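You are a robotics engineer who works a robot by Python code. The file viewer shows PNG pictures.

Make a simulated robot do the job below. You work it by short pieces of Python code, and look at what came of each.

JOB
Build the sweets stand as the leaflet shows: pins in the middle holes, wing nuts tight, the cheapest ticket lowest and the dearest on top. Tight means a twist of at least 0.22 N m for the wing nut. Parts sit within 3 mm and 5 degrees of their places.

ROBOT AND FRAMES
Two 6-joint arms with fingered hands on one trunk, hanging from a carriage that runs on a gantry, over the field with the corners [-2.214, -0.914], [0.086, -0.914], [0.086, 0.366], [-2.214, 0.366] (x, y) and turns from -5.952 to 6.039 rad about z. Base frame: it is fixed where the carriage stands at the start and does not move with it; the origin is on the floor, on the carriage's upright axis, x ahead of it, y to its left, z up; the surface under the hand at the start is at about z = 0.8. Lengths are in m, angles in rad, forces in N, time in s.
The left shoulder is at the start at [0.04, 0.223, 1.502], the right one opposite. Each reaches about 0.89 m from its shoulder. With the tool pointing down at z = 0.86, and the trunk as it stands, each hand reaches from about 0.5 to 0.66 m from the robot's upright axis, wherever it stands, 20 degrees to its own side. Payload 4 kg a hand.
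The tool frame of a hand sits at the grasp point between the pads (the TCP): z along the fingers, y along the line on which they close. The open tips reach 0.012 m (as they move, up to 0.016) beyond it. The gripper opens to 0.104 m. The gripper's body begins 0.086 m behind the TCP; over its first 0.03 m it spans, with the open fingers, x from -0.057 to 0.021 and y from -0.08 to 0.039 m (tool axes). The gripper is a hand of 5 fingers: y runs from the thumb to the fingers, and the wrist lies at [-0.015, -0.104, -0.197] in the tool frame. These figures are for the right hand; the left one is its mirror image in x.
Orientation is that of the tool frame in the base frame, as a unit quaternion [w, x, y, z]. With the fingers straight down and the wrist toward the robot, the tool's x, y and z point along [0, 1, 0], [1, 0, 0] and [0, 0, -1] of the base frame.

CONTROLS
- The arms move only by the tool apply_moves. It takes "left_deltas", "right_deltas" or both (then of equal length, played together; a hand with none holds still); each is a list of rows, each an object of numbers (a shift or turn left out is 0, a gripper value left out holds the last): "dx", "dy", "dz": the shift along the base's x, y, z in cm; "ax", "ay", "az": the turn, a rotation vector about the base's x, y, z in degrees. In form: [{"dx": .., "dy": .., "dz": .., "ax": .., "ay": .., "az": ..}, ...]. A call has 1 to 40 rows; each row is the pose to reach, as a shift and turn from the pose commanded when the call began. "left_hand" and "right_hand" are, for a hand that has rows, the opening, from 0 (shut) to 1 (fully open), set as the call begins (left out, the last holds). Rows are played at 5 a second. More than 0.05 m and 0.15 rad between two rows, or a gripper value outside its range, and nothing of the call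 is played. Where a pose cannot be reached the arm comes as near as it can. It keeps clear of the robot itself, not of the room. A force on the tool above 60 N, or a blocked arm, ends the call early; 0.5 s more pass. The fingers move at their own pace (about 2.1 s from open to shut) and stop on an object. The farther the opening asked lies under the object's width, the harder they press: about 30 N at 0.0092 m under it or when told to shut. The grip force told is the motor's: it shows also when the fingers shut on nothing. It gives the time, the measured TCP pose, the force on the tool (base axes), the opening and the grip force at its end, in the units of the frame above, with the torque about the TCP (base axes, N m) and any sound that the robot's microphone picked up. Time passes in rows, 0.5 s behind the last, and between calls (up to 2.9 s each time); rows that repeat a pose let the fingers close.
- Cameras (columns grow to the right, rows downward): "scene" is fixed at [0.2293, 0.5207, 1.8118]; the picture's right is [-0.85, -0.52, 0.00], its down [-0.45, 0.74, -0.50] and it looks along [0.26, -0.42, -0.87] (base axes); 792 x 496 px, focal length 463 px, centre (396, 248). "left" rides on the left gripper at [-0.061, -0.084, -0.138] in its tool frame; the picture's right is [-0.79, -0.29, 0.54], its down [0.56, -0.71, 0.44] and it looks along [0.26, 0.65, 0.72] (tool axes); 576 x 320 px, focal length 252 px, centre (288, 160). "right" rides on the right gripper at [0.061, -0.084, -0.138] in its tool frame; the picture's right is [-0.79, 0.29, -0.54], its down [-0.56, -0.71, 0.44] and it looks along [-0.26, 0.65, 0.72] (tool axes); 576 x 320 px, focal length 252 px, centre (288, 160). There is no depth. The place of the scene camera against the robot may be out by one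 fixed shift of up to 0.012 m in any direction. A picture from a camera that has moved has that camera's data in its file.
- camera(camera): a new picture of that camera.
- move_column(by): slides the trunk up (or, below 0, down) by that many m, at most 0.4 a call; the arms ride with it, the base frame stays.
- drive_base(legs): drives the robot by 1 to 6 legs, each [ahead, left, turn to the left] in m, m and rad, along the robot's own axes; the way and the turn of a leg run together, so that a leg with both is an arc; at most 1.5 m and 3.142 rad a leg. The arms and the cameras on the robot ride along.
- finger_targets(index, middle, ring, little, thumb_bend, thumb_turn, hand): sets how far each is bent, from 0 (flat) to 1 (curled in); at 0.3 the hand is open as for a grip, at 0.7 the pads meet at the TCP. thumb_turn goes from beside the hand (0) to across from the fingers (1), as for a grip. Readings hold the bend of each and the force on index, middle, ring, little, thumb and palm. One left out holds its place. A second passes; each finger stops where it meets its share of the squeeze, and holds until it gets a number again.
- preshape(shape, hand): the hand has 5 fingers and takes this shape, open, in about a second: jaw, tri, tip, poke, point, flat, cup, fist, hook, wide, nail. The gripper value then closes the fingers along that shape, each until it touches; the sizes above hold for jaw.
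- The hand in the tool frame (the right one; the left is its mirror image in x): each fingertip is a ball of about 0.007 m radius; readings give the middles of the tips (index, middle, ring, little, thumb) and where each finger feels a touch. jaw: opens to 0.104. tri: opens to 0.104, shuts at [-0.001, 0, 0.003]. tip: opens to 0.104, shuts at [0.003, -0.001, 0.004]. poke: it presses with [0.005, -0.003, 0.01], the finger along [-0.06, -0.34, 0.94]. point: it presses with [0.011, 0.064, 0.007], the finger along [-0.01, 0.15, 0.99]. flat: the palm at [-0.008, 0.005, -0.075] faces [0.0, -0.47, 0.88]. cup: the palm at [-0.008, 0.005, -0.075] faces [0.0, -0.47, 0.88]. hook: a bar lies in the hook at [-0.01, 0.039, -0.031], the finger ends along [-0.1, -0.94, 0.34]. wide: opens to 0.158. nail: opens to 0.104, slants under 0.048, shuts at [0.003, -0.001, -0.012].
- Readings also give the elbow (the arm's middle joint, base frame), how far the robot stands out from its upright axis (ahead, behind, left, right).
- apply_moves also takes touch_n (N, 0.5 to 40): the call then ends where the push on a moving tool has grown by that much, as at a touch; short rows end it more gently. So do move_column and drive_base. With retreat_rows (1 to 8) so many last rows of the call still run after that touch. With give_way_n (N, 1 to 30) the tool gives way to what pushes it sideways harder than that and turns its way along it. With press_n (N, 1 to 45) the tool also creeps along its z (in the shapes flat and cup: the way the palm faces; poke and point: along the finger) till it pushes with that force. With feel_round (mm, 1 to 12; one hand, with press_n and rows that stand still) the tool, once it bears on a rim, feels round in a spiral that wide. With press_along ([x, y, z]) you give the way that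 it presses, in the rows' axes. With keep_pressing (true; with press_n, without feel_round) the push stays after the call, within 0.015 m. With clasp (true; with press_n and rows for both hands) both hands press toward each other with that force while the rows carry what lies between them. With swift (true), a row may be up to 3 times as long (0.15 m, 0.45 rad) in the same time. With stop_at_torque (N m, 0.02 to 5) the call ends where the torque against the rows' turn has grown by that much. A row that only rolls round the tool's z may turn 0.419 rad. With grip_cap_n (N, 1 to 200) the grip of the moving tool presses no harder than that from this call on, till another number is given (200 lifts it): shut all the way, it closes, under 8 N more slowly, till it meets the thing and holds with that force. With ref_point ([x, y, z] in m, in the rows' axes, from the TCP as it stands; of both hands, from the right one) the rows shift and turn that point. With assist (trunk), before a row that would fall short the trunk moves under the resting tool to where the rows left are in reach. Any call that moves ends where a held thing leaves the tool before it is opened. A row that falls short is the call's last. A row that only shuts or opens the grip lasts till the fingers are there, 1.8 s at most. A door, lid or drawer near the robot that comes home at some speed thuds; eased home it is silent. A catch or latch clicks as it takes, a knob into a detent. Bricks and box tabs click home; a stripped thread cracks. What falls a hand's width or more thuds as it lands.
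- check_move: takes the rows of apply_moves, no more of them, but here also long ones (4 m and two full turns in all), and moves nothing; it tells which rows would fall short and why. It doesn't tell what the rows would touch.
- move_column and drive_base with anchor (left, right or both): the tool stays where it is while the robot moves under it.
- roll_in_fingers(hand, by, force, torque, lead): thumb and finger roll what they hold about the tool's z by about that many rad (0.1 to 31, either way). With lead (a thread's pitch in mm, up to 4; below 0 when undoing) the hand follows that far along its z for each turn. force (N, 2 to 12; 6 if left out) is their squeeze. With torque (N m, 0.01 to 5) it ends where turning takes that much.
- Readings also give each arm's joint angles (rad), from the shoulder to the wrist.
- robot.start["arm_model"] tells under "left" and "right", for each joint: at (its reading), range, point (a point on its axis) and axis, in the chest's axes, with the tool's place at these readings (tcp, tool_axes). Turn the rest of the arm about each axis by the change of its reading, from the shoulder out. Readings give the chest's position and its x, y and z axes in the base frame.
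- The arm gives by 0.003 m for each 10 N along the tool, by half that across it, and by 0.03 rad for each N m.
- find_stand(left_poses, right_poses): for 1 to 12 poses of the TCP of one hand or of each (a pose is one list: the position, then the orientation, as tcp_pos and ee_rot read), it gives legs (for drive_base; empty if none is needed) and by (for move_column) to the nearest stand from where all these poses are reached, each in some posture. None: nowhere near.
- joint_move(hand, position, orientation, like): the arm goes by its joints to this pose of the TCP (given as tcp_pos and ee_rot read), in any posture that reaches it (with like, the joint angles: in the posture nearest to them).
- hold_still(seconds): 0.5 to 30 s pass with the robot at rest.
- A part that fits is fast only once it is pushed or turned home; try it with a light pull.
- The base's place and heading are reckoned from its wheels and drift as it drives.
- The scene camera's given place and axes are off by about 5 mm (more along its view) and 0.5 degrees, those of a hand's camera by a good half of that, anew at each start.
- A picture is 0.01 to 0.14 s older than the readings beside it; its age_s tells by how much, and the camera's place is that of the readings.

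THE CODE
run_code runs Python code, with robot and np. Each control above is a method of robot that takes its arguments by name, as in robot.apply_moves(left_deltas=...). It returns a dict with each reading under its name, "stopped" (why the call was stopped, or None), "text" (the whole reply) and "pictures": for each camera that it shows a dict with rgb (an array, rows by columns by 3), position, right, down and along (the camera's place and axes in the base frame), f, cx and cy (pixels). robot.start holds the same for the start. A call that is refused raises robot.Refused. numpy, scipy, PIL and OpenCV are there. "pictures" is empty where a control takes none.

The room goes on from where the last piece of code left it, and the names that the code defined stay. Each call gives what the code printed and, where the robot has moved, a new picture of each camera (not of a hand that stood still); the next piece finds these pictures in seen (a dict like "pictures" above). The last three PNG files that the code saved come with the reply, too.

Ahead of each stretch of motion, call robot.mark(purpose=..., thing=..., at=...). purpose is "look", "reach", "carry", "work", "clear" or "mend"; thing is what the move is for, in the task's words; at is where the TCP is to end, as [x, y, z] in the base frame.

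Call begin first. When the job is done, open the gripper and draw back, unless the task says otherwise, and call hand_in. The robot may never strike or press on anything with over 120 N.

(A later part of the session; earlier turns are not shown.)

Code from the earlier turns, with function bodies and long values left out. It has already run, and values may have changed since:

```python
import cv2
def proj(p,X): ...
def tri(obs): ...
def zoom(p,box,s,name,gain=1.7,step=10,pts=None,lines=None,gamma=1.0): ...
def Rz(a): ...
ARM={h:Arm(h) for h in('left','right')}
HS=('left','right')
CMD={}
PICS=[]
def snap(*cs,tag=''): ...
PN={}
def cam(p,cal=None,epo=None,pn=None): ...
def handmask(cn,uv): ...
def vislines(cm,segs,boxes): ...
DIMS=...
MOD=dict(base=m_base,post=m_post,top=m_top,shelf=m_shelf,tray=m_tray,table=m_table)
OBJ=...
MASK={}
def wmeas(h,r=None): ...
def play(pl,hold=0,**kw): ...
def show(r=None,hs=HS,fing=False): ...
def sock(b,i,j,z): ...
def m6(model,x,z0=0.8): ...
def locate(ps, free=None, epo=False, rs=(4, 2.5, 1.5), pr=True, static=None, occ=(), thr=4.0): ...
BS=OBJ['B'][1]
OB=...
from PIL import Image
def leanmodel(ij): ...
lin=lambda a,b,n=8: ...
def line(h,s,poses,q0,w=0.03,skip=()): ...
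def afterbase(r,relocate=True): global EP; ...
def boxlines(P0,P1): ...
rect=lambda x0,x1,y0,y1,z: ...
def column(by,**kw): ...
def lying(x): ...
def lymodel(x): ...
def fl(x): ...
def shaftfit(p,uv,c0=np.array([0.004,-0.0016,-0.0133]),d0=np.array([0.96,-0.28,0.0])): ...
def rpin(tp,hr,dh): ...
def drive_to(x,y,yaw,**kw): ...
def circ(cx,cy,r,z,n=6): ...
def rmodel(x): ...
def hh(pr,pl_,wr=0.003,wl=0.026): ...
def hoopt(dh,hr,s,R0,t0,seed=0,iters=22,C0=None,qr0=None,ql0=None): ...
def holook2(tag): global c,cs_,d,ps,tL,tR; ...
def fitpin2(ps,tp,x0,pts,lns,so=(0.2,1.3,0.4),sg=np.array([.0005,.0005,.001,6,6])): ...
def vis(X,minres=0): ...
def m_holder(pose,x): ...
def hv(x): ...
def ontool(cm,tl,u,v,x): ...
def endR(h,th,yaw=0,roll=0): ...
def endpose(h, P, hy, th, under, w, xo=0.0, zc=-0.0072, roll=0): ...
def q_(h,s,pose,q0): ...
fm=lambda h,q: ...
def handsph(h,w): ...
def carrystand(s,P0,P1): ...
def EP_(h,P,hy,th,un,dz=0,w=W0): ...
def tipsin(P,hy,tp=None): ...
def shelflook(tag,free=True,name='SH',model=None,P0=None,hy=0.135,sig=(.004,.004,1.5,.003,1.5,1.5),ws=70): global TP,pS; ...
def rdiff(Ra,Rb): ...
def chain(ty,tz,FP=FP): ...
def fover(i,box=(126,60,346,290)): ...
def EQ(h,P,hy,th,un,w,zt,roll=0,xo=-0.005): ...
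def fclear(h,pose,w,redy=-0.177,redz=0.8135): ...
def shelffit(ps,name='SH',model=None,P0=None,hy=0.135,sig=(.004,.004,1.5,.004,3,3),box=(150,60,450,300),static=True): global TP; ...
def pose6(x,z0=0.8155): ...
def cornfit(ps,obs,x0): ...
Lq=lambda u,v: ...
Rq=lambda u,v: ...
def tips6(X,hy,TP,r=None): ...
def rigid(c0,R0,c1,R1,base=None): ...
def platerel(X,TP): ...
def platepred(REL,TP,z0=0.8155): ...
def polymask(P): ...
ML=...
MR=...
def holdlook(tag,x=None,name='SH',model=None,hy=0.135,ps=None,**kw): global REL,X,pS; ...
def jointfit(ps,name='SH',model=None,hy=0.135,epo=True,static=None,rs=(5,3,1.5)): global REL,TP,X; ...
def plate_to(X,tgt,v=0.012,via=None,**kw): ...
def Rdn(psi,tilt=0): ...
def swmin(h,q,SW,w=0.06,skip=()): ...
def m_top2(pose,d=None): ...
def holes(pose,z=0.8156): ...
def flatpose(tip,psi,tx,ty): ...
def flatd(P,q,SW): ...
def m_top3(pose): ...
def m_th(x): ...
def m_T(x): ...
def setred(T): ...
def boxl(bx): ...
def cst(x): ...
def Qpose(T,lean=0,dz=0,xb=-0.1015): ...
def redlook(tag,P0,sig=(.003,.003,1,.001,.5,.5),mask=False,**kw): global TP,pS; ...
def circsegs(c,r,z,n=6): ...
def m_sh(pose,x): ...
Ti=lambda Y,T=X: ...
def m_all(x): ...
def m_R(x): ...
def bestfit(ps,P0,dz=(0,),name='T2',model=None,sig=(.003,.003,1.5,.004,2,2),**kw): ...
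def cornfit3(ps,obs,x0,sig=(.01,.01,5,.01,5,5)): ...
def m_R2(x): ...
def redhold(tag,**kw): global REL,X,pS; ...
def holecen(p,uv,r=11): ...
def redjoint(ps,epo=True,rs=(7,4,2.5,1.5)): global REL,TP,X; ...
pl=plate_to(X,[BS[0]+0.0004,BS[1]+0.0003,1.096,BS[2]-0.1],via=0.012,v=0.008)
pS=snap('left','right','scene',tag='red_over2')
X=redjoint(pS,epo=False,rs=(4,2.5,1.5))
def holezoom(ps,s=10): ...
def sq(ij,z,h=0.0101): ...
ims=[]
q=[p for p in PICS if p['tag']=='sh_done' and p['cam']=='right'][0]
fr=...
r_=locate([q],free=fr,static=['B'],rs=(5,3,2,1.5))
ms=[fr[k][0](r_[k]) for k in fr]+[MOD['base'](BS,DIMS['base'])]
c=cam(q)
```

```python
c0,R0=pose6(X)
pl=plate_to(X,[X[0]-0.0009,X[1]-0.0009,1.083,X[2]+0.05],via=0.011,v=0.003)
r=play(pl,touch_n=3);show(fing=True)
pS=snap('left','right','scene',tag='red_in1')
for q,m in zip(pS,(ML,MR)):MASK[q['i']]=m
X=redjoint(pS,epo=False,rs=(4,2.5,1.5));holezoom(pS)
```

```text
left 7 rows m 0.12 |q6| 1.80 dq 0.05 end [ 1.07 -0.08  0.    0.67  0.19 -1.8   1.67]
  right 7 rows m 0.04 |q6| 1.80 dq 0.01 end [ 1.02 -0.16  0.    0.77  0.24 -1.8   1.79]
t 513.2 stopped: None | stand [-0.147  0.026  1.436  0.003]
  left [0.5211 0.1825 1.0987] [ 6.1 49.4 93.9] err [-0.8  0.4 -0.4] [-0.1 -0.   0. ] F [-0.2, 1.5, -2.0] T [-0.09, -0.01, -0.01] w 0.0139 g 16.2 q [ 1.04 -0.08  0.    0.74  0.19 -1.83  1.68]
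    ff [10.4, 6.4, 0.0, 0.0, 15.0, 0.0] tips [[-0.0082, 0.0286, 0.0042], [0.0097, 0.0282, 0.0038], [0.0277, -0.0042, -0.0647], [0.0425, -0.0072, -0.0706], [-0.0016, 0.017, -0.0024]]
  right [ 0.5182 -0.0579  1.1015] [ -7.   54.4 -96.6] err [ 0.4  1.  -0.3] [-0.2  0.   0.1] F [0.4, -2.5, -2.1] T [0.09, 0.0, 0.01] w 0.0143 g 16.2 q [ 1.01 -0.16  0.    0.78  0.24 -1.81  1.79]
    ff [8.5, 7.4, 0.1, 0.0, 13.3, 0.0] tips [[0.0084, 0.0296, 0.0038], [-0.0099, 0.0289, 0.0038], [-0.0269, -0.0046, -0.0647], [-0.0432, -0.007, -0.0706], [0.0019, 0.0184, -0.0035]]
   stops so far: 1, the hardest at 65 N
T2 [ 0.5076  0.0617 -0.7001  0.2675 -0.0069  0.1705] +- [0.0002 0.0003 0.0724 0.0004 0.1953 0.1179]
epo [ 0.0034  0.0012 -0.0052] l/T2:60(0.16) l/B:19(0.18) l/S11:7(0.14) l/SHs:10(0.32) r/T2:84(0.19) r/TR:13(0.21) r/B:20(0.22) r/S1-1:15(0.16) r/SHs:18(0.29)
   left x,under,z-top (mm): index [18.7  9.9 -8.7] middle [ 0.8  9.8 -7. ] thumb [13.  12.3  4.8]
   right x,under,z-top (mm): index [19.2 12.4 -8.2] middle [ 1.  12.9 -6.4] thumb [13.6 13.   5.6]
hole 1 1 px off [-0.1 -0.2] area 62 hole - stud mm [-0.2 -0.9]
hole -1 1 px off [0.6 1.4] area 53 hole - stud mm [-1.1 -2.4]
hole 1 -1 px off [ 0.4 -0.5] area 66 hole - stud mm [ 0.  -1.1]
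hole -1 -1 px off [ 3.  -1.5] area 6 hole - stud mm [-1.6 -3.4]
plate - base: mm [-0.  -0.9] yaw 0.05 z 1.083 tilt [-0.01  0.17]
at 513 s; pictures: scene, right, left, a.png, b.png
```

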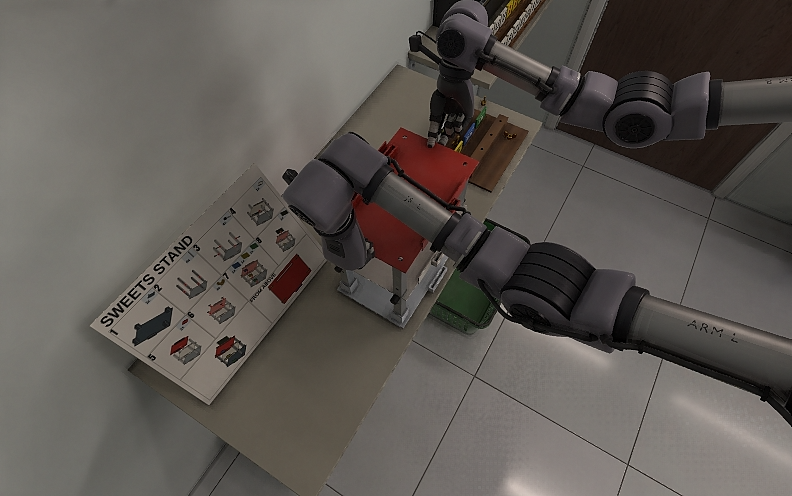

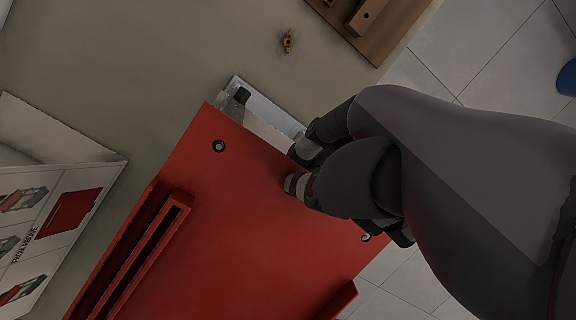

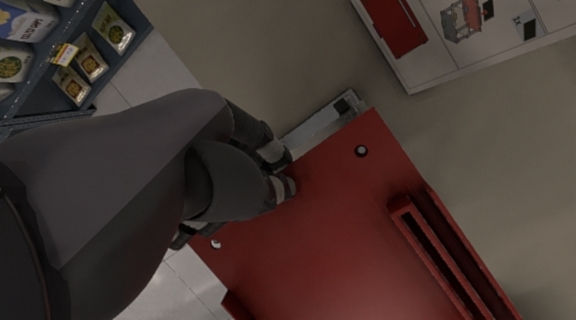

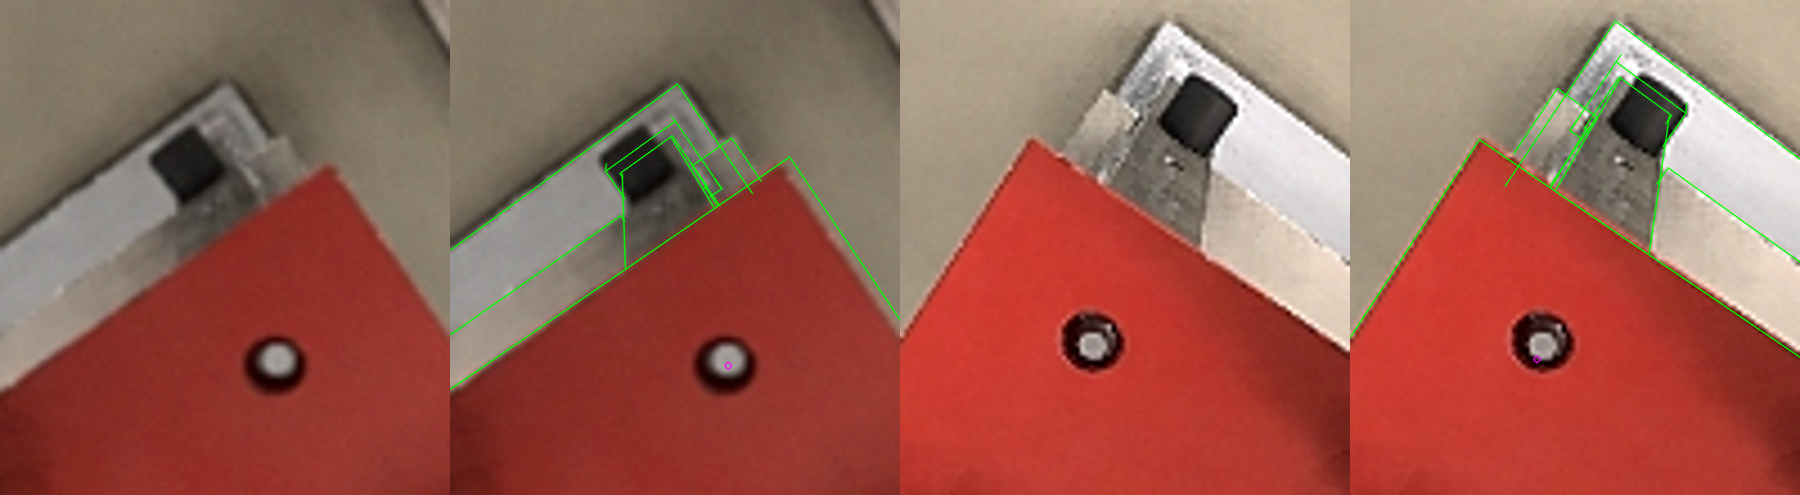

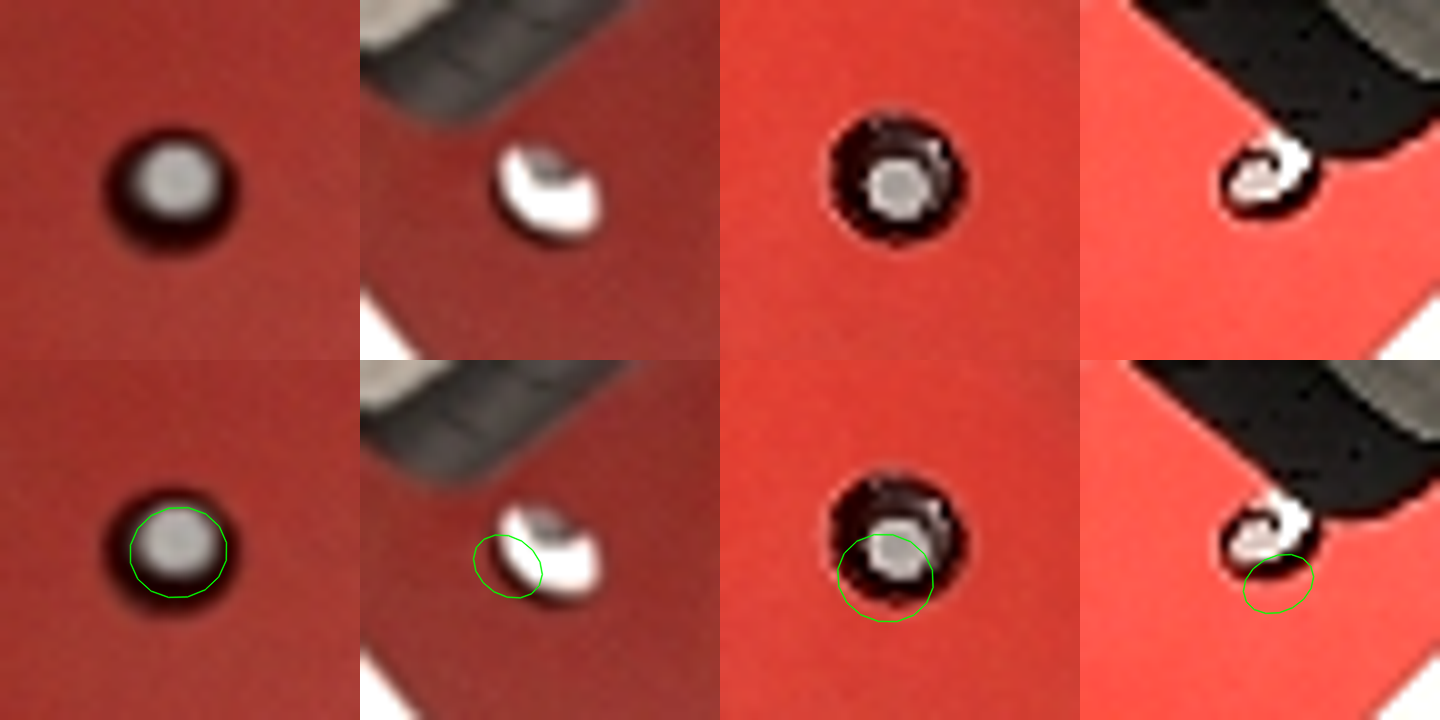

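```python
column(-0.017,touch_n=4);show(fing=True)
pS=snap('left','right','scene',tag='red_in2')
for q,m in zip(pS,(ML,MR)):MASK[q['i']]=m
X=redjoint(pS,epo=False,rs=(4,2.5,1.5));holezoom(pS)
```

```text
t 515.0 stopped: the force on the tool changed by as much as was asked; the commanded pose is now the measured one | stand [-0.147  0.025  1.421  0.003]
  left [0.5224 0.1812 1.0845] [ 6.1 49.3 93.9] err [ 0.6 -0.9  2.4] [ 0.1 -0.   0. ] F [-0.6, -0.2, -1.3] T [-0.08, -0.01, -0.02] w 0.0143 g 16.6 q [ 1.04 -0.08  0.    0.73  0.19 -1.83  1.68]
  right [ 0.5192 -0.0575  1.0891] [ -6.6  54.5 -96.4] err [1.4 1.4 4.3] [-0.2 -0.2 -0.1] F [0.7, -0.6, -1.0] T [0.1, -0.04, -0.01] w 0.0145 g 16.2 q [ 1.01 -0.16  0.    0.79  0.24 -1.82  1.79]
   stops so far: 1, the hardest at 65 N | stopped: the force on the tool changed by as much as was asked; the commanded pose is now the measured one
t 515.0 stopped: the force on the tool changed by as much as was asked; the commanded pose is now the measured one | stand [-0.147  0.025  1.421  0.003]
  left [0.5224 0.1812 1.0845] [ 6.1 49.3 93.9] err [ 0.6 -0.9  2.4] [ 0.1 -0.   0. ] F [-0.6, -0.2, -1.3] T [-0.08, -0.01, -0.02] w 0.0143 g 16.6 q [ 1.04 -0.08  0.    0.73  0.19 -1.83  1.68]
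    ff [9.7, 6.9, 0.0, 0.0, 16.0, 0.0] tips [[-0.0075, 0.0278, 0.0043], [0.0097, 0.0282, 0.0038], [0.0277, -0.0042, -0.0647], [0.0425, -0.0072, -0.0706], [-0.0018, 0.0166, -0.0037]]
  right [ 0.5192 -0.0575  1.0891] [ -6.6  54.5 -96.4] err [1.4 1.4 4.3] [-0.2 -0.2 -0.1] F [0.7, -0.6, -1.0] T [0.1, -0.04, -0.01] w 0.0145 g 16.2 q [ 1.01 -0.16  0.    0.79  0.24 -1.82  1.79]
    ff [7.6, 8.0, 0.0, 0.1, 15.2, 0.0] tips [[0.008, 0.028, 0.0042], [-0.0104, 0.0291, 0.0033], [-0.0269, -0.0046, -0.0647], [-0.0432, -0.007, -0.0706], [0.0019, 0.0184, -0.0035]]
   stops so far: 1, the hardest at 65 N | stopped: the force on the tool changed by as much as was asked; the commanded pose is now the measured one
T2 [ 0.5081  0.0618 -1.0459  0.2545  0.0737 -0.3036] +- [0.0002 0.0003 0.073  0.0004 0.194  0.1181]
epo [ 0.0034  0.0012 -0.0052] l/T2:56(0.19) l/B:19(0.31) l/S11:9(0.20) l/SHs:12(0.30) r/T2:87(0.20) r/TR:12(0.12) r/B:25(0.22) r/S1-1:16(0.24) r/SHs:17(0.26)
   left x,under,z-top (mm): index [17.9 10.5 -8.5] middle [ 0.7  9.9 -7.2] thumb [13.2 11.6  5.6]
   right x,under,z-top (mm): index [18.8 13.5 -7.5] middle [ 0.4 12.1 -6.5] thumb [13.6 12.7  5.2]
hole 1 1 px off [-0.5  2.1] area 157 hole - stud mm [-0.  -2.4]
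hole -1 1 px off [-3.6  5.1] area 69 hole - stud mm [-5.8 -2.7]
hole 1 -1 px off [-1.7  1.9] area 171 hole - stud mm [-0.   0.6]
hole -1 -1 px off [ 2.6 -0.1] area 4 hole - stud mm [-2.6 -1.6]
plate - base: mm [ 0.4 -0.9] yaw -0.3 z 1.07 tilt [ 0.07 -0.3 ]
at 515 s; pictures: scene, right, left, a.png, b.png
```

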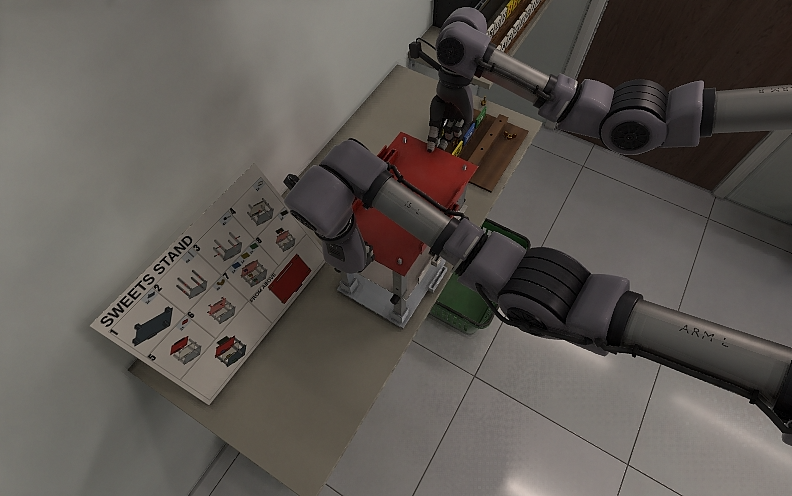

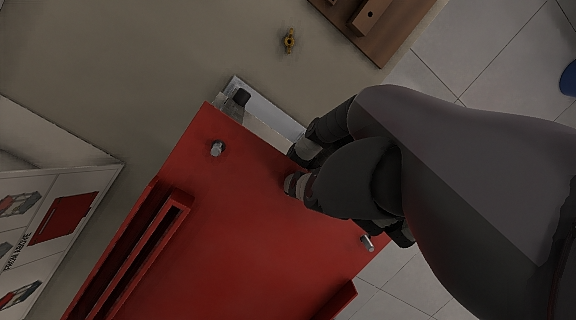

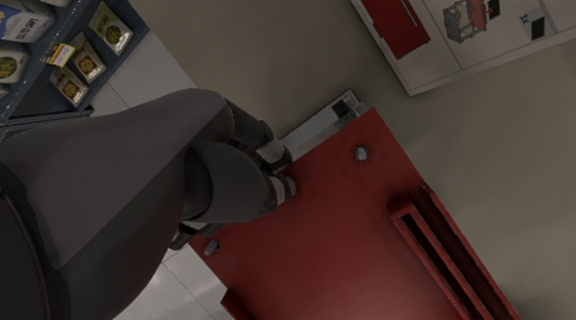

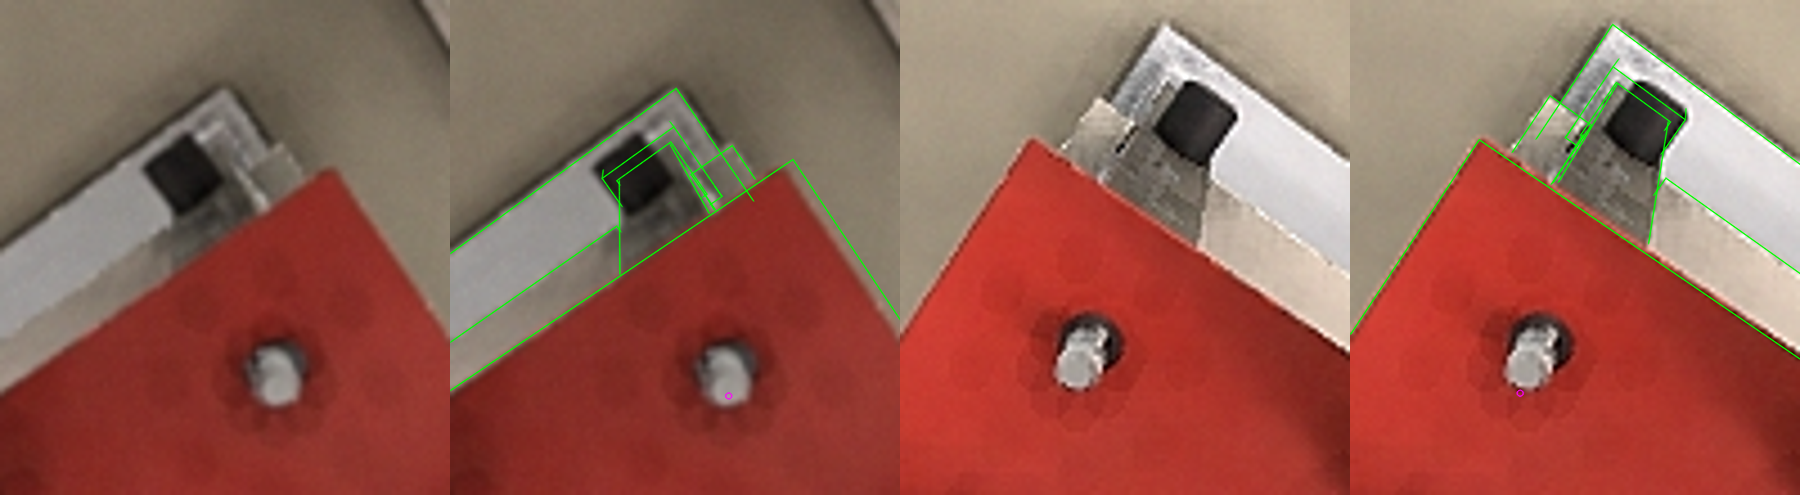

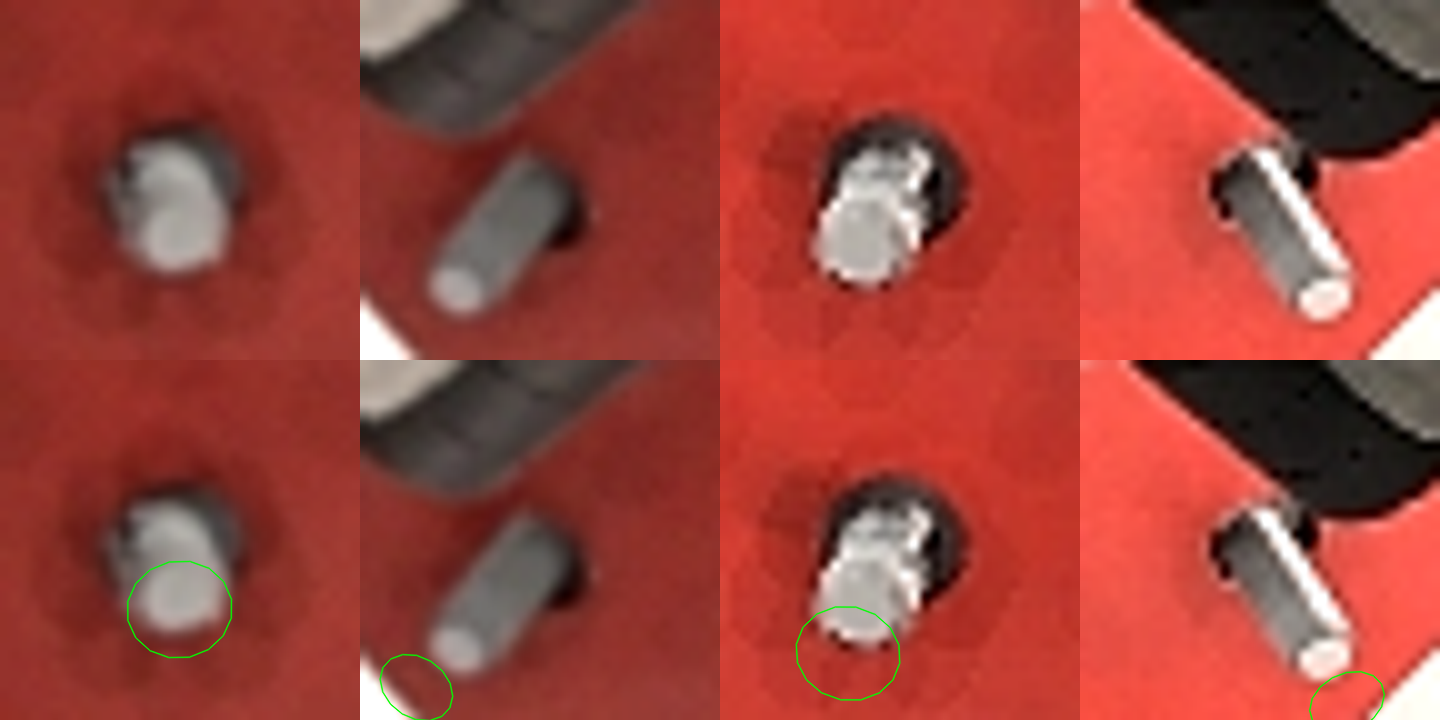

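```python
TOPZ=1.070
NUT={'A':np.array([0.447,-0.436,0.815]),'B':np.array([0.558,-0.177,0.808]),'C':np.array([0.573,-0.527,0.808]),'D':np.array([0.575,-0.335,0.815])}
def seen_(Xw,n=8,maxd=0.3,imin=0):
    o=[]
    for p in PICS[imin:]:
        if p['cam']=='scene':continue
        c=cam(p);d=Xw-c['position']
        if d@c['along']<0.05:continue
        u=proj(c,Xw)
        if 15<u[0]<561 and 12<u[1]<308 and not handmask(p['cam'],u[None])[0] and np.linalg.norm(d)<maxd:o.append((round(float(np.linalg.norm(d)),3),p['i'],round(float(np.degrees(np.arcsin(-d[2]/np.linalg.norm(d)))))))
    return sorted(o)[:n]
for k,v in NUT.items():print(k,seen_(v,14,0.45))
def crop(i,Xw,half=0.028,size=290,gain=2.2,**kw):
    c=cam(PICS[i]);u=proj(c,Xw);r=half*c['f']/((Xw-c['position'])@c['along']);r=int(np.ceil(r));im=zoom(c,(int(u[0])-r,int(u[1])-r,int(u[0])+r,int(u[1])+r),size/(2*r),None,step=0,gain=gain,**kw)
    im=cv2.resize(im,(size,size));cv2.putText(im,str(i),(4,16),0,0.6,(0,255,255),1);return im
ims=[crop(i,NUT['B']) for d,i,e in seen_(NUT['B'],12)]
while len(ims)<12:ims.append(ims[0]*0)
Image.fromarray(np.vstack([np.hstack(ims[:6]),np.hstack(ims[6:])])).save('a.png')
q=[p for p in PICS if p['tag']=='sh_down']
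Image.fromarray(np.hstack([zoom(cam(q[1]),(0,215,80,300),9,None,step=0,gain=2.2),zoom(cam(q[0]),(496,235,576,320),9,None,step=0,gain=2.2)])).save('b.png')
```

```text
A [(0.43, 5, 78), (0.437, 1, 75)]
B [(0.227, 11, 41), (0.244, 14, 38), (0.272, 141, 44), (0.281, 130, 43), (0.292, 138, 47), (0.298, 129, 47), (0.306, 9, 53), (0.309, 286, 79), (0.316, 133, 49), (0.321, 148, 42), (0.327, 289, 64), (0.335, 111, 43), (0.336, 59, 43), (0.336, 68, 43)]
C []
D [(0.236, 169, 46), (0.238, 167, 45), (0.256, 151, 45), (0.258, 164, 51), (0.279, 148, 49), (0.359, 11, 23), (0.379, 14, 22), (0.418, 9, 35)]
at 515 s; pictures: a.png, b.png
```

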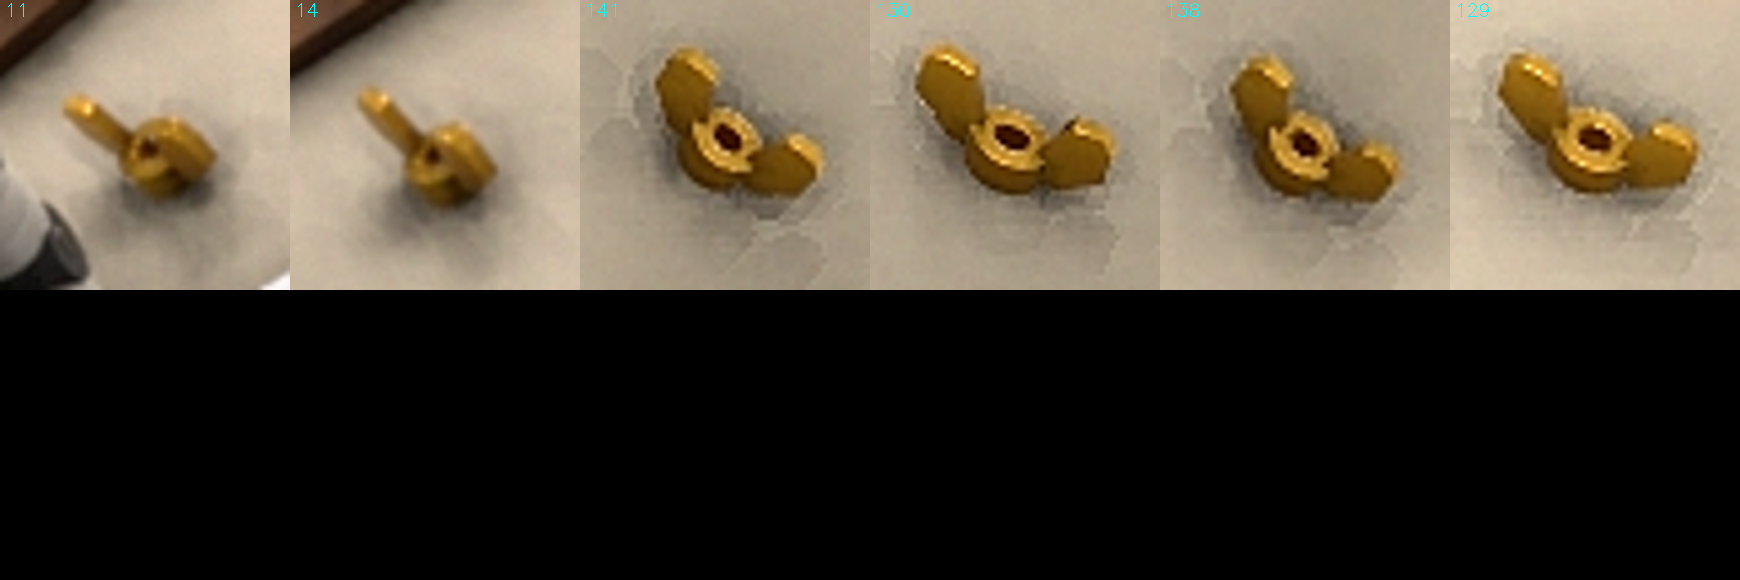

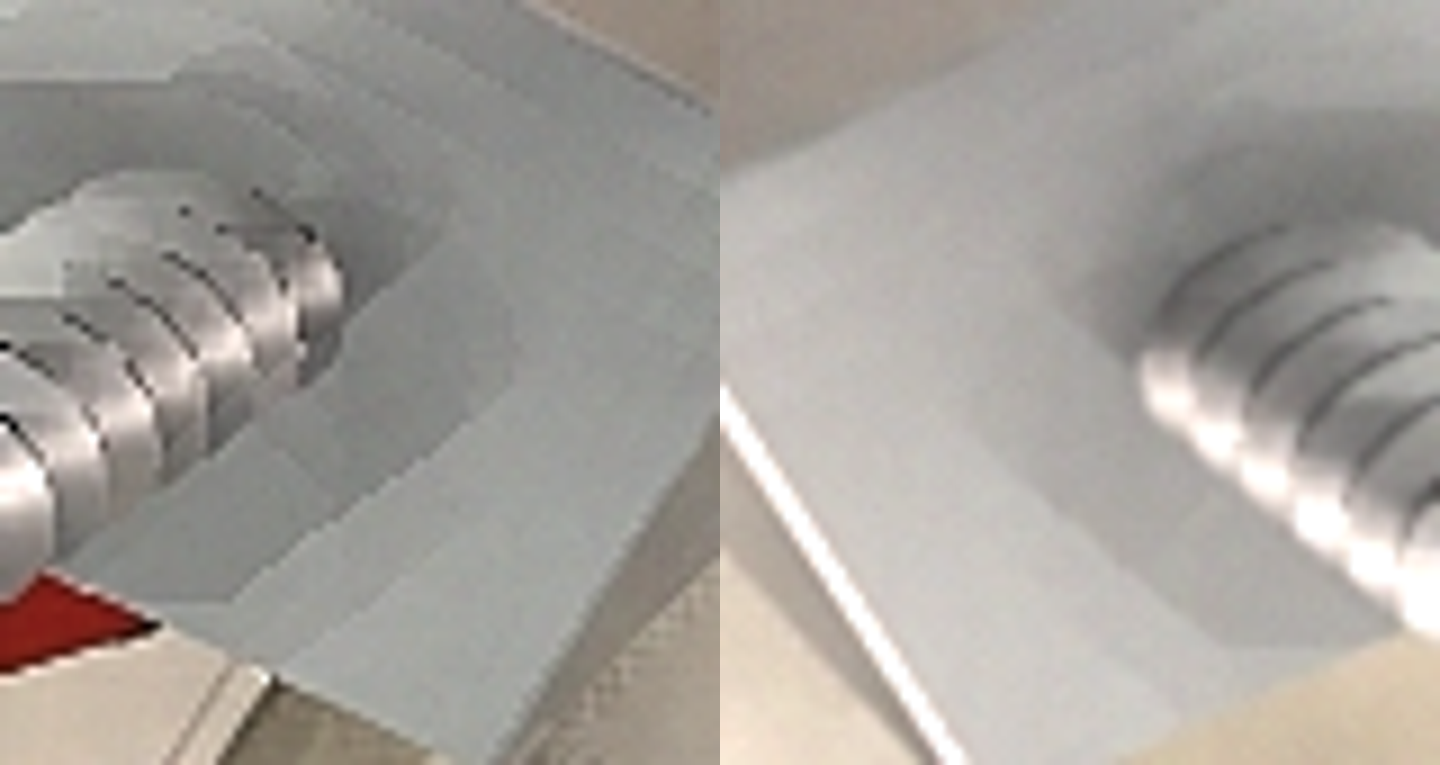

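```python
c=cam(q[1]);S=sock(BS,1,-1,1.068)
d=c['position']-S;d[2]=0;d/=np.linalg.norm(d)
print([ (round(z*1000,1),np.round((proj(c,S+[0,0,z]+0.003*d)-[0,215])*9).tolist()) for z in np.arange(0,0.0141,0.002)])
def nutmodel(x,D):
    cx,cy,z0,a=x;rb,rt,hh,wi,wo,wh,wl,t=D;sg=[]
    for r,z in((rb,0),(rt,hh)):sg+=circsegs((0,0),r,z,14)
    sg+=circsegs((0,0),0.0028,hh,10)
    for s in(1,-1):
        P=[(rb-.001,0.0015),(wo-.003,wl),(wo,wl+.004),(wo,wh-.004),(wo-.003,wh),(wi+.003,wh-.001),(wi,hh)]
        for yy in(-t/2,t/2):sg+=[([s*p[0],yy,p[1]],[s*q_[0],yy,q_[1]]) for p,q_ in zip(P[:-1],P[1:])]
    R=Rz(a);o=np.array([cx,cy,z0]);return [(o+R@np.array(u),o+R@np.array(v)) for u,v in sg]
ids=[p['i'] for p in PICS if p['tag'] in('sh_done','flat3','red_in2','sh_down') and p['cam']=='right']+[11,130,141]
print(ids)
Image.fromarray(np.hstack([crop(i,NUT['B']+[0,0,0.002],size=440) for i in(ids[0],ids[1],11,130)])).save('a.png')
for i in(ids[0],ids[1],11,130):
    c=cam(PICS[i]);Xw=NUT['B']+[0,0,0.002];u=proj(c,Xw);r=int(np.ceil(0.028*c['f']/((Xw-c['position'])@c['along'])));print(i,int(u[0])-r,int(u[1])-r,440/(2*r))
```

```text
[(np.float64(0.0), [313.0, 220.0]), (np.float64(2.0), [223.0, 278.0]), (np.float64(4.0), [125.0, 341.0]), (np.float64(6.0), [18.0, 410.0]), (np.float64(8.0), [-98.0, 485.0]), (np.float64(10.0), [-226.0, 568.0]), (np.float64(12.0), [-367.0, 659.0]), (np.float64(14.0), [-524.0, 760.0])]
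[286, 289, 304, 345, 11, 130, 141]
286 282 7 8.461538461538462
289 216 210 9.166666666666666
11 275 106 6.875
130 155 32 7.586206896551724
at 515 s; pictures: a.png
```

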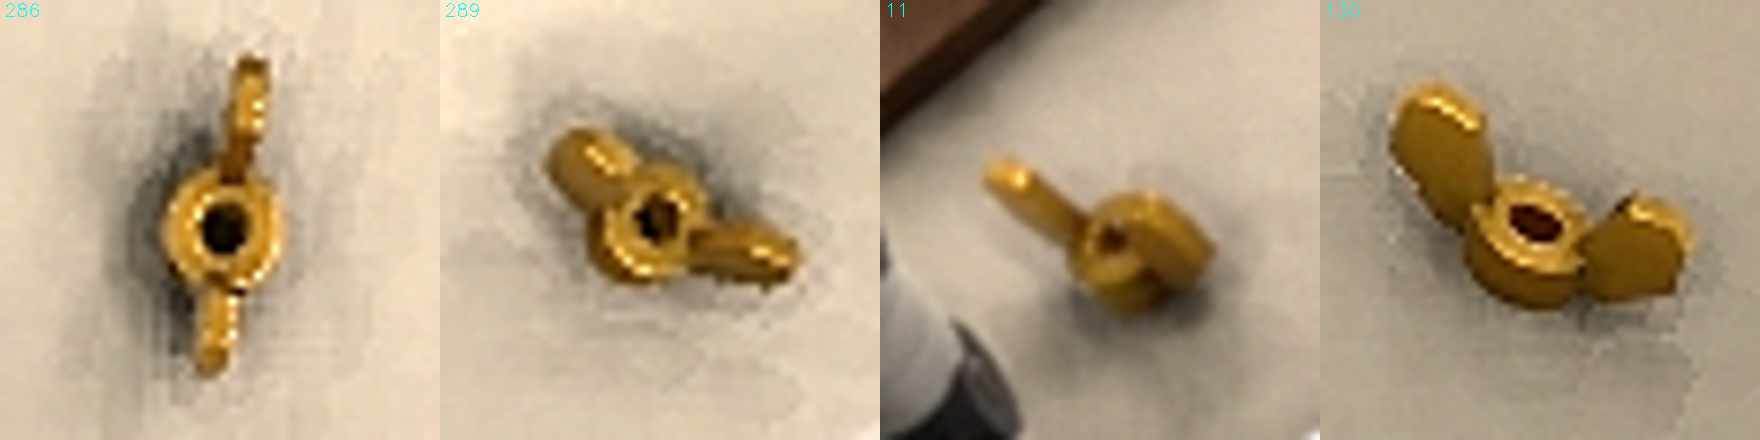

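```python
CR={286:(282,7,8.4615),289:(216,210,9.1667),11:(275,106,6.875),130:(155,32,7.586)}
def U(i,u,v):a=CR[i];return (cam(PICS[i]),a[0]+u/a[2],a[1]+v/a[2])
print(tri([U(286,226,228),U(289,220,219),U(130,216,223),U(11,233,237)]))
print(tri([U(286,250,62),U(289,355,262),U(130,370,235)]));print(tri([U(286,207,374),U(289,113,155),U(130,85,100)]))
D=[0.0072,0.0063,0.0065,0.006,0.0195,0.0185,0.008,0.0036]
H=tri([U(286,226,228),U(289,220,219),U(130,216,223),U(11,233,237)])[0]
a1=tri([U(286,250,62),U(289,355,262),U(130,370,235)])[0];a2=tri([U(286,207,374),U(289,113,155),U(130,85,100)])[0];ang=np.degrees(np.arctan2(*(a1-a2)[[1,0]]));print(ang,np.linalg.norm(a1-a2))
Image.fromarray(np.hstack([crop(i,NUT['B']+[0,0,0.002],size=440,lines=nutmodel([H[0],H[1],0.8007,ang],D)) for i in(286,289,11,130)])).save('a.png')
```

```text
(array([ 0.5578, -0.1761,  0.8091]), [array([-0.53,  0.15]), array([-0.26,  0.18]), array([0.16, 0.15]), array([-0.18, -0.43])])
(array([ 0.5662, -0.1906,  0.8192]), [array([-0.02,  0.17]), array([0.21, 0.01]), array([-0.11,  0.06])])
(array([ 0.5484, -0.1606,  0.8165]), [array([0.57, 0.02]), array([ 0.78, -0.89]), array([-0.69,  0.66])])
-59.37131221525345 0.034984779380911615
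at 515 s; pictures: a.png
```

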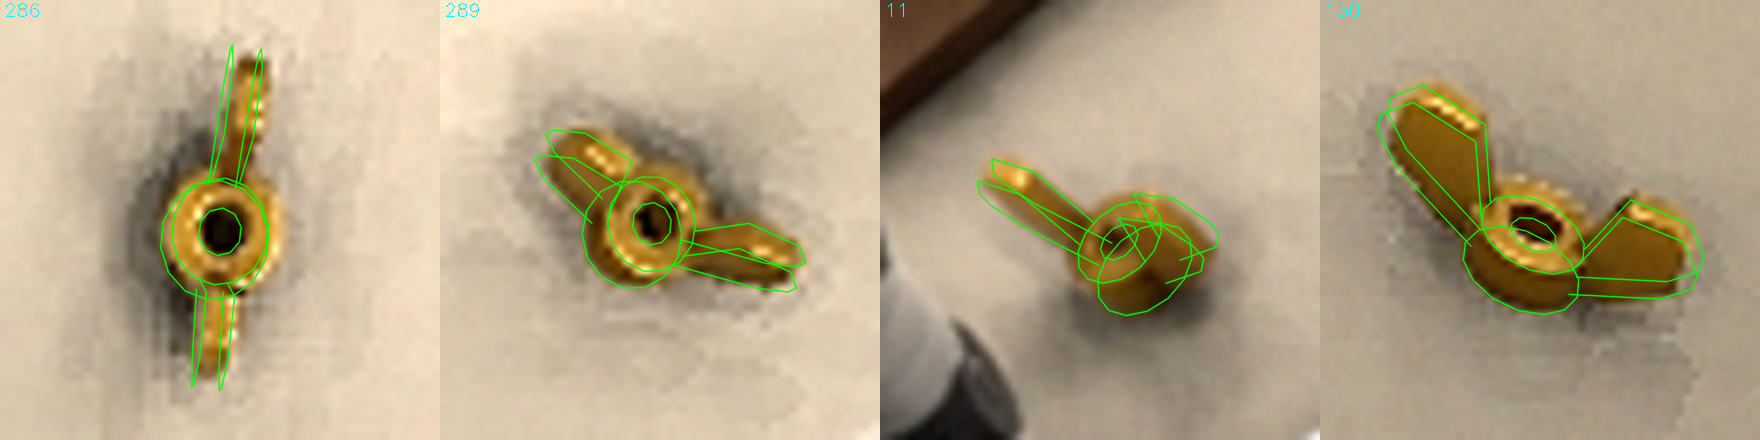

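```python
ND=[0.007,0.0068,0.008,0.006,0.018,0.0185,0.008,0.004]
RT=np.array([0.5081,0.0622,-0.9])
OB['redT']=([RT[0],RT[1],1.069],[0.0925,0.145,0.001],Rz(RT[2]));OB['redTl']=([RT[0]-0.098,RT[1],1.07],[0.008,0.085,0.0155],Rz(RT[2]));OB['redTs']=([RT[0]+0.078,RT[1],1.07],[0.0155,0.085,0.0155],Rz(RT[2]))
for k in('post11','post1-1','post-1-1','post-11'):OB[k]=([OB[k][0][0],OB[k][0][1],0.9455],[0.01,0.01,0.1375],OB[k][2])
OBJ['TT']=['topS',RT.copy(),len(PICS)-3,10**6];MOD['topS']=lambda pose,d:m6(m_R,[*pose,TOPZ-0.8155,0,0],0.8155);DIMS['topS']=None
def psirange(h,s,P,step=10):
    q0=q_(h,s,(P,Rdn(np.degrees(s[3]))),[0.5,0.1,0,1.3,0,-1.3,0])
    if q0 is None:return None
    out=[];mm=[]
    for sg in(1,-1):
        q=q0;e=0
        for a in range(step,200,step):
            qn=q_(h,s,(P,Rdn(np.degrees(s[3])+sg*a)),q)
            if qn is None or ARM[h].margin(qn)<0.04 or abs(qn[5])<0.3 or qn[3]<0.4:break
            q=qn;e=sg*a
        out.append((e,np.round(q,1).tolist()))
    return out
for zt in(1.45,1.53,1.61):
  for dx,dy in((0.42,0.0),(0.48,0.0),(0.48,-0.05),(0.36,-0.03)):
    P=sock(BS,1,-1,1.097);s=[P[0]-dx-0.04,P[1]-dy+0.223,zt,0];print(zt,dx,dy,psirange('right',s,P))
```

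```text
1.45 0.42 0.0 [(70, [0.3, 0.2, 0.0, 2.0, 0.9, -1.9, -0.8]), (0, [0.1, -0.2, 0.0, 2.2, -0.2, -1.6, -0.1])]
1.45 0.48 0.0 [(80, [0.5, 0.2, 0.0, 1.7, 0.9, -2.0, -1.0]), (0, [0.3, -0.2, 0.0, 2.0, -0.2, -1.6, -0.1])]
1.45 0.48 -0.05 [(80, [0.5, 0.3, 0.0, 1.7, 1.0, -1.9, -1.0]), (-20, [0.3, -0.1, 0.0, 1.9, -0.3, -1.6, 0.2])]
1.45 0.36 -0.03 [(90, [0.2, 0.5, 0.0, 2.1, 1.3, -1.9, -0.9]), (0, [-0.0, -0.1, 0.0, 2.4, -0.1, -1.7, -0.1])]
1.53 0.42 0.0 [(90, [0.3, 0.2, 0.0, 1.8, 0.9, -1.9, -1.2]), (0, [-0.0, -0.2, 0.0, 2.0, -0.2, -1.4, -0.1])]
1.53 0.48 0.0 [(90, [0.5, 0.1, 0.0, 1.5, 0.8, -1.9, -1.3]), (0, [0.2, -0.2, 0.0, 1.8, -0.1, -1.3, -0.0])]
1.53 0.48 -0.05 [(90, [0.5, 0.3, 0.0, 1.4, 0.9, -1.9, -1.4]), (-30, [0.2, -0.2, 0.0, 1.7, -0.5, -1.3, 0.5])]
1.53 0.36 -0.03 [(90, [0.1, 0.4, 0.0, 2.0, 1.1, -1.9, -1.2]), (0, [-0.2, -0.1, 0.0, 2.2, -0.1, -1.4, -0.1])]
1.61 0.42 0.0 [(110, [0.4, 0.1, 0.0, 1.4, 0.7, -1.9, -1.8]), (0, [-0.1, -0.2, 0.0, 1.8, -0.1, -1.1, -0.0])]
1.61 0.48 0.0 [(140, [0.8, -0.0, 0.0, 0.6, 0.4, -1.9, -2.4]), (0, [0.1, -0.1, 0.0, 1.6, -0.1, -1.1, -0.0])]
1.61 0.48 -0.05 [(140, [0.9, 0.1, 0.0, 0.4, 0.4, -1.9, -2.5]), (-40, [0.2, -0.2, 0.0, 1.5, -0.6, -1.2, 0.8])]
1.61 0.36 -0.03 [(100, [0.1, 0.2, 0.0, 1.7, 0.9, -1.9, -1.5]), (-10, [-0.2, -0.1, 0.0, 2.0, -0.2, -1.1, 0.1])]
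at 515 s; pictures: none, as the robot has not moved
```

```python
for zt in(1.57,1.62):
  for dx,dy in((0.44,-0.1),(0.47,-0.1),(0.44,-0.15),(0.40,-0.2),(0.36,-0.26),(0.46,-0.13)):
    P=sock(BS,1,-1,1.097);s=[P[0]-dx-0.04,P[1]-dy+0.223,zt,0];print(zt,dx,dy,psirange('right',s,P))
print(ARM['right'].__dict__.keys());print(robot.start['arm_model']['right'])
```

```text
1.57 0.44 -0.1 [(100, [0.4, 0.4, 0.0, 1.4, 1.0, -1.9, -1.6]), (-120, [0.4, -0.1, 0.0, 1.2, -0.7, -1.9, 2.0])]
1.57 0.47 -0.1 [(110, [0.6, 0.3, 0.0, 1.1, 0.8, -2.0, -1.9]), (-120, [0.5, -0.1, 0.0, 1.0, -0.6, -1.9, 2.0])]
1.57 0.44 -0.15 [(100, [0.5, 0.4, 0.0, 1.2, 1.0, -1.9, -1.7]), (-120, [0.4, -0.0, 0.0, 1.2, -0.6, -1.9, 2.0])]
1.57 0.4 -0.2 [(100, [0.4, 0.6, 0.0, 1.3, 1.2, -1.9, -1.7]), (-120, [0.3, 0.1, 0.0, 1.4, -0.5, -2.0, 1.9])]
1.57 0.36 -0.26 [(110, [0.4, 0.7, 0.0, 1.2, 1.2, -2.0, -2.0]), (-120, [0.2, 0.3, 0.0, 1.5, -0.3, -2.0, 1.9])]
1.57 0.46 -0.13 [(100, [0.5, 0.4, 0.0, 1.2, 1.0, -1.9, -1.7]), (-120, [0.5, -0.0, 0.0, 1.1, -0.6, -1.9, 2.0])]
1.62 0.44 -0.1 [(120, [0.6, 0.2, 0.0, 1.0, 0.7, -1.9, -2.1]), (-140, [0.5, -0.1, 0.0, 0.9, -0.5, -1.9, 2.4])]
1.62 0.47 -0.1 [(130, [0.9, 0.2, 0.0, 0.5, 0.5, -1.8, -2.4]), (-150, [0.8, -0.0, 0.0, 0.5, -0.3, -1.9, 2.7])]
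1.62 0.44 -0.15 [(160, [0.8, 0.2, 0.0, 0.5, 0.2, -1.9, -3.0]), (-160, [0.7, 0.1, 0.0, 0.7, -0.2, -2.0, 2.7])]
1.62 0.4 -0.2 [(120, [0.5, 0.4, 0.0, 0.9, 0.9, -2.0, -2.3]), (-140, [0.4, 0.1, 0.0, 1.1, -0.3, -2.0, 2.3])]
1.62 0.36 -0.26 [(120, [0.5, 0.6, 0.0, 0.9, 0.9, -2.0, -2.3]), (-140, [0.3, 0.3, 0.0, 1.2, -0.2, -2.0, 2.3])]
1.62 0.46 -0.13 [(130, [0.9, 0.2, 0.0, 0.5, 0.5, -1.8, -2.5]), (-160, [0.8, 0.0, 0.0, 0.5, -0.2, -1.9, 2.8])]
dict_keys(['h', 'at', 'rng', 'pt', 'ax', 'tcp', 'R0', 'idx', 'eff'])
{'at': [-0.28833, 0.90373, 0.0, 2.07014, 0.58381, -1.01264, 0.45902], 'range': [[-1.15192, 2.96706], [-0.40143, 2.56563], [0.0, 0.0], [0.03491, 2.51327], [-2.86234, 2.86234], [-2.00713, 2.00713], [-3.00197, 3.00197]], 'point': [[0.04, -0.1523, 0.0], [0.04, -0.223, 0.0], [0.0218, -0.3041, -0.0612], [0.0085, -0.4933, -0.2127], [0.1092, -0.477, -0.2292], [0.3258, -0.4541, -0.2054], [0.3589, -0.4541, -0.2493]], 'axis': [[0.0, -1.0, 0.0], [-0.9587, 0.0, 0.2844], [0.0, 0.0, 0.0], [0.2234, -0.6187, 0.7532], [0.9259, 0.3761, 0.0343], [0.3543, -0.8964, 0.2662], [0.6014, 0.0004, -0.7989]], 'slides': [False, False, False, False, False, False, False], 'tcp': [0.4302, -0.439, -0.4026], 'tool_axes': [[-0.0003, 1.0, 0.0003], [1.0, 0.0003, -0.0005], [-0.0005, 0.0003, -1.0]]}
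at 515 s; pictures: none, as the robot has not moved
```

```python
def gold(p):
    a=p['rgb'].astype(float);return ((a[...,0]-a[...,2])/(a.sum(2)+15)>0.27)&(a[...,1]>0.55*a[...,0])&(a[...,1]<0.86*a[...,0])&(a[...,0]>35)
def seen2(Xw,n=6,maxd=0.7):
    o=[]
    for p in PICS:
        if p['cam']=='scene':continue
        c=cam(p);d=Xw-c['position']
        if d@c['along']<0.05:continue
        u=proj(c,Xw)
        if 8<u[0]<568 and 8<u[1]<312 and np.linalg.norm(d)<maxd:
            r=int(0.016*252/(d@c['along']))+1;g=gold(p)[max(int(u[1])-r,0):int(u[1])+r,max(int(u[0])-r,0):int(u[0])+r]
            if g.mean()>0.06:o.append((round(float(d@c['along']),3),p['i']))
    return sorted(o)[:n]
rows=[]
for k in'ACD':
    L=seen2(NUT[k]);print(k,L);ims=[crop(i,NUT[k],half=0.035) for d,i in L]
    while len(ims)<6:ims.append(np.zeros((290,290,3),np.uint8))
    rows.append(np.hstack(ims))
Image.fromarray(np.vstack(rows)).save('a.png')
```

```text
A [(0.179, 151), (0.202, 148), (0.296, 5), (0.383, 1), (0.458, 9), (0.472, 110)]
C [(0.219, 167), (0.282, 130), (0.283, 151), (0.301, 129), (0.318, 133), (0.405, 5)]
D [(0.195, 164), (0.264, 130), (0.299, 133), (0.339, 11), (0.343, 14), (0.352, 5)]
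at 515 s; pictures: a.png
```

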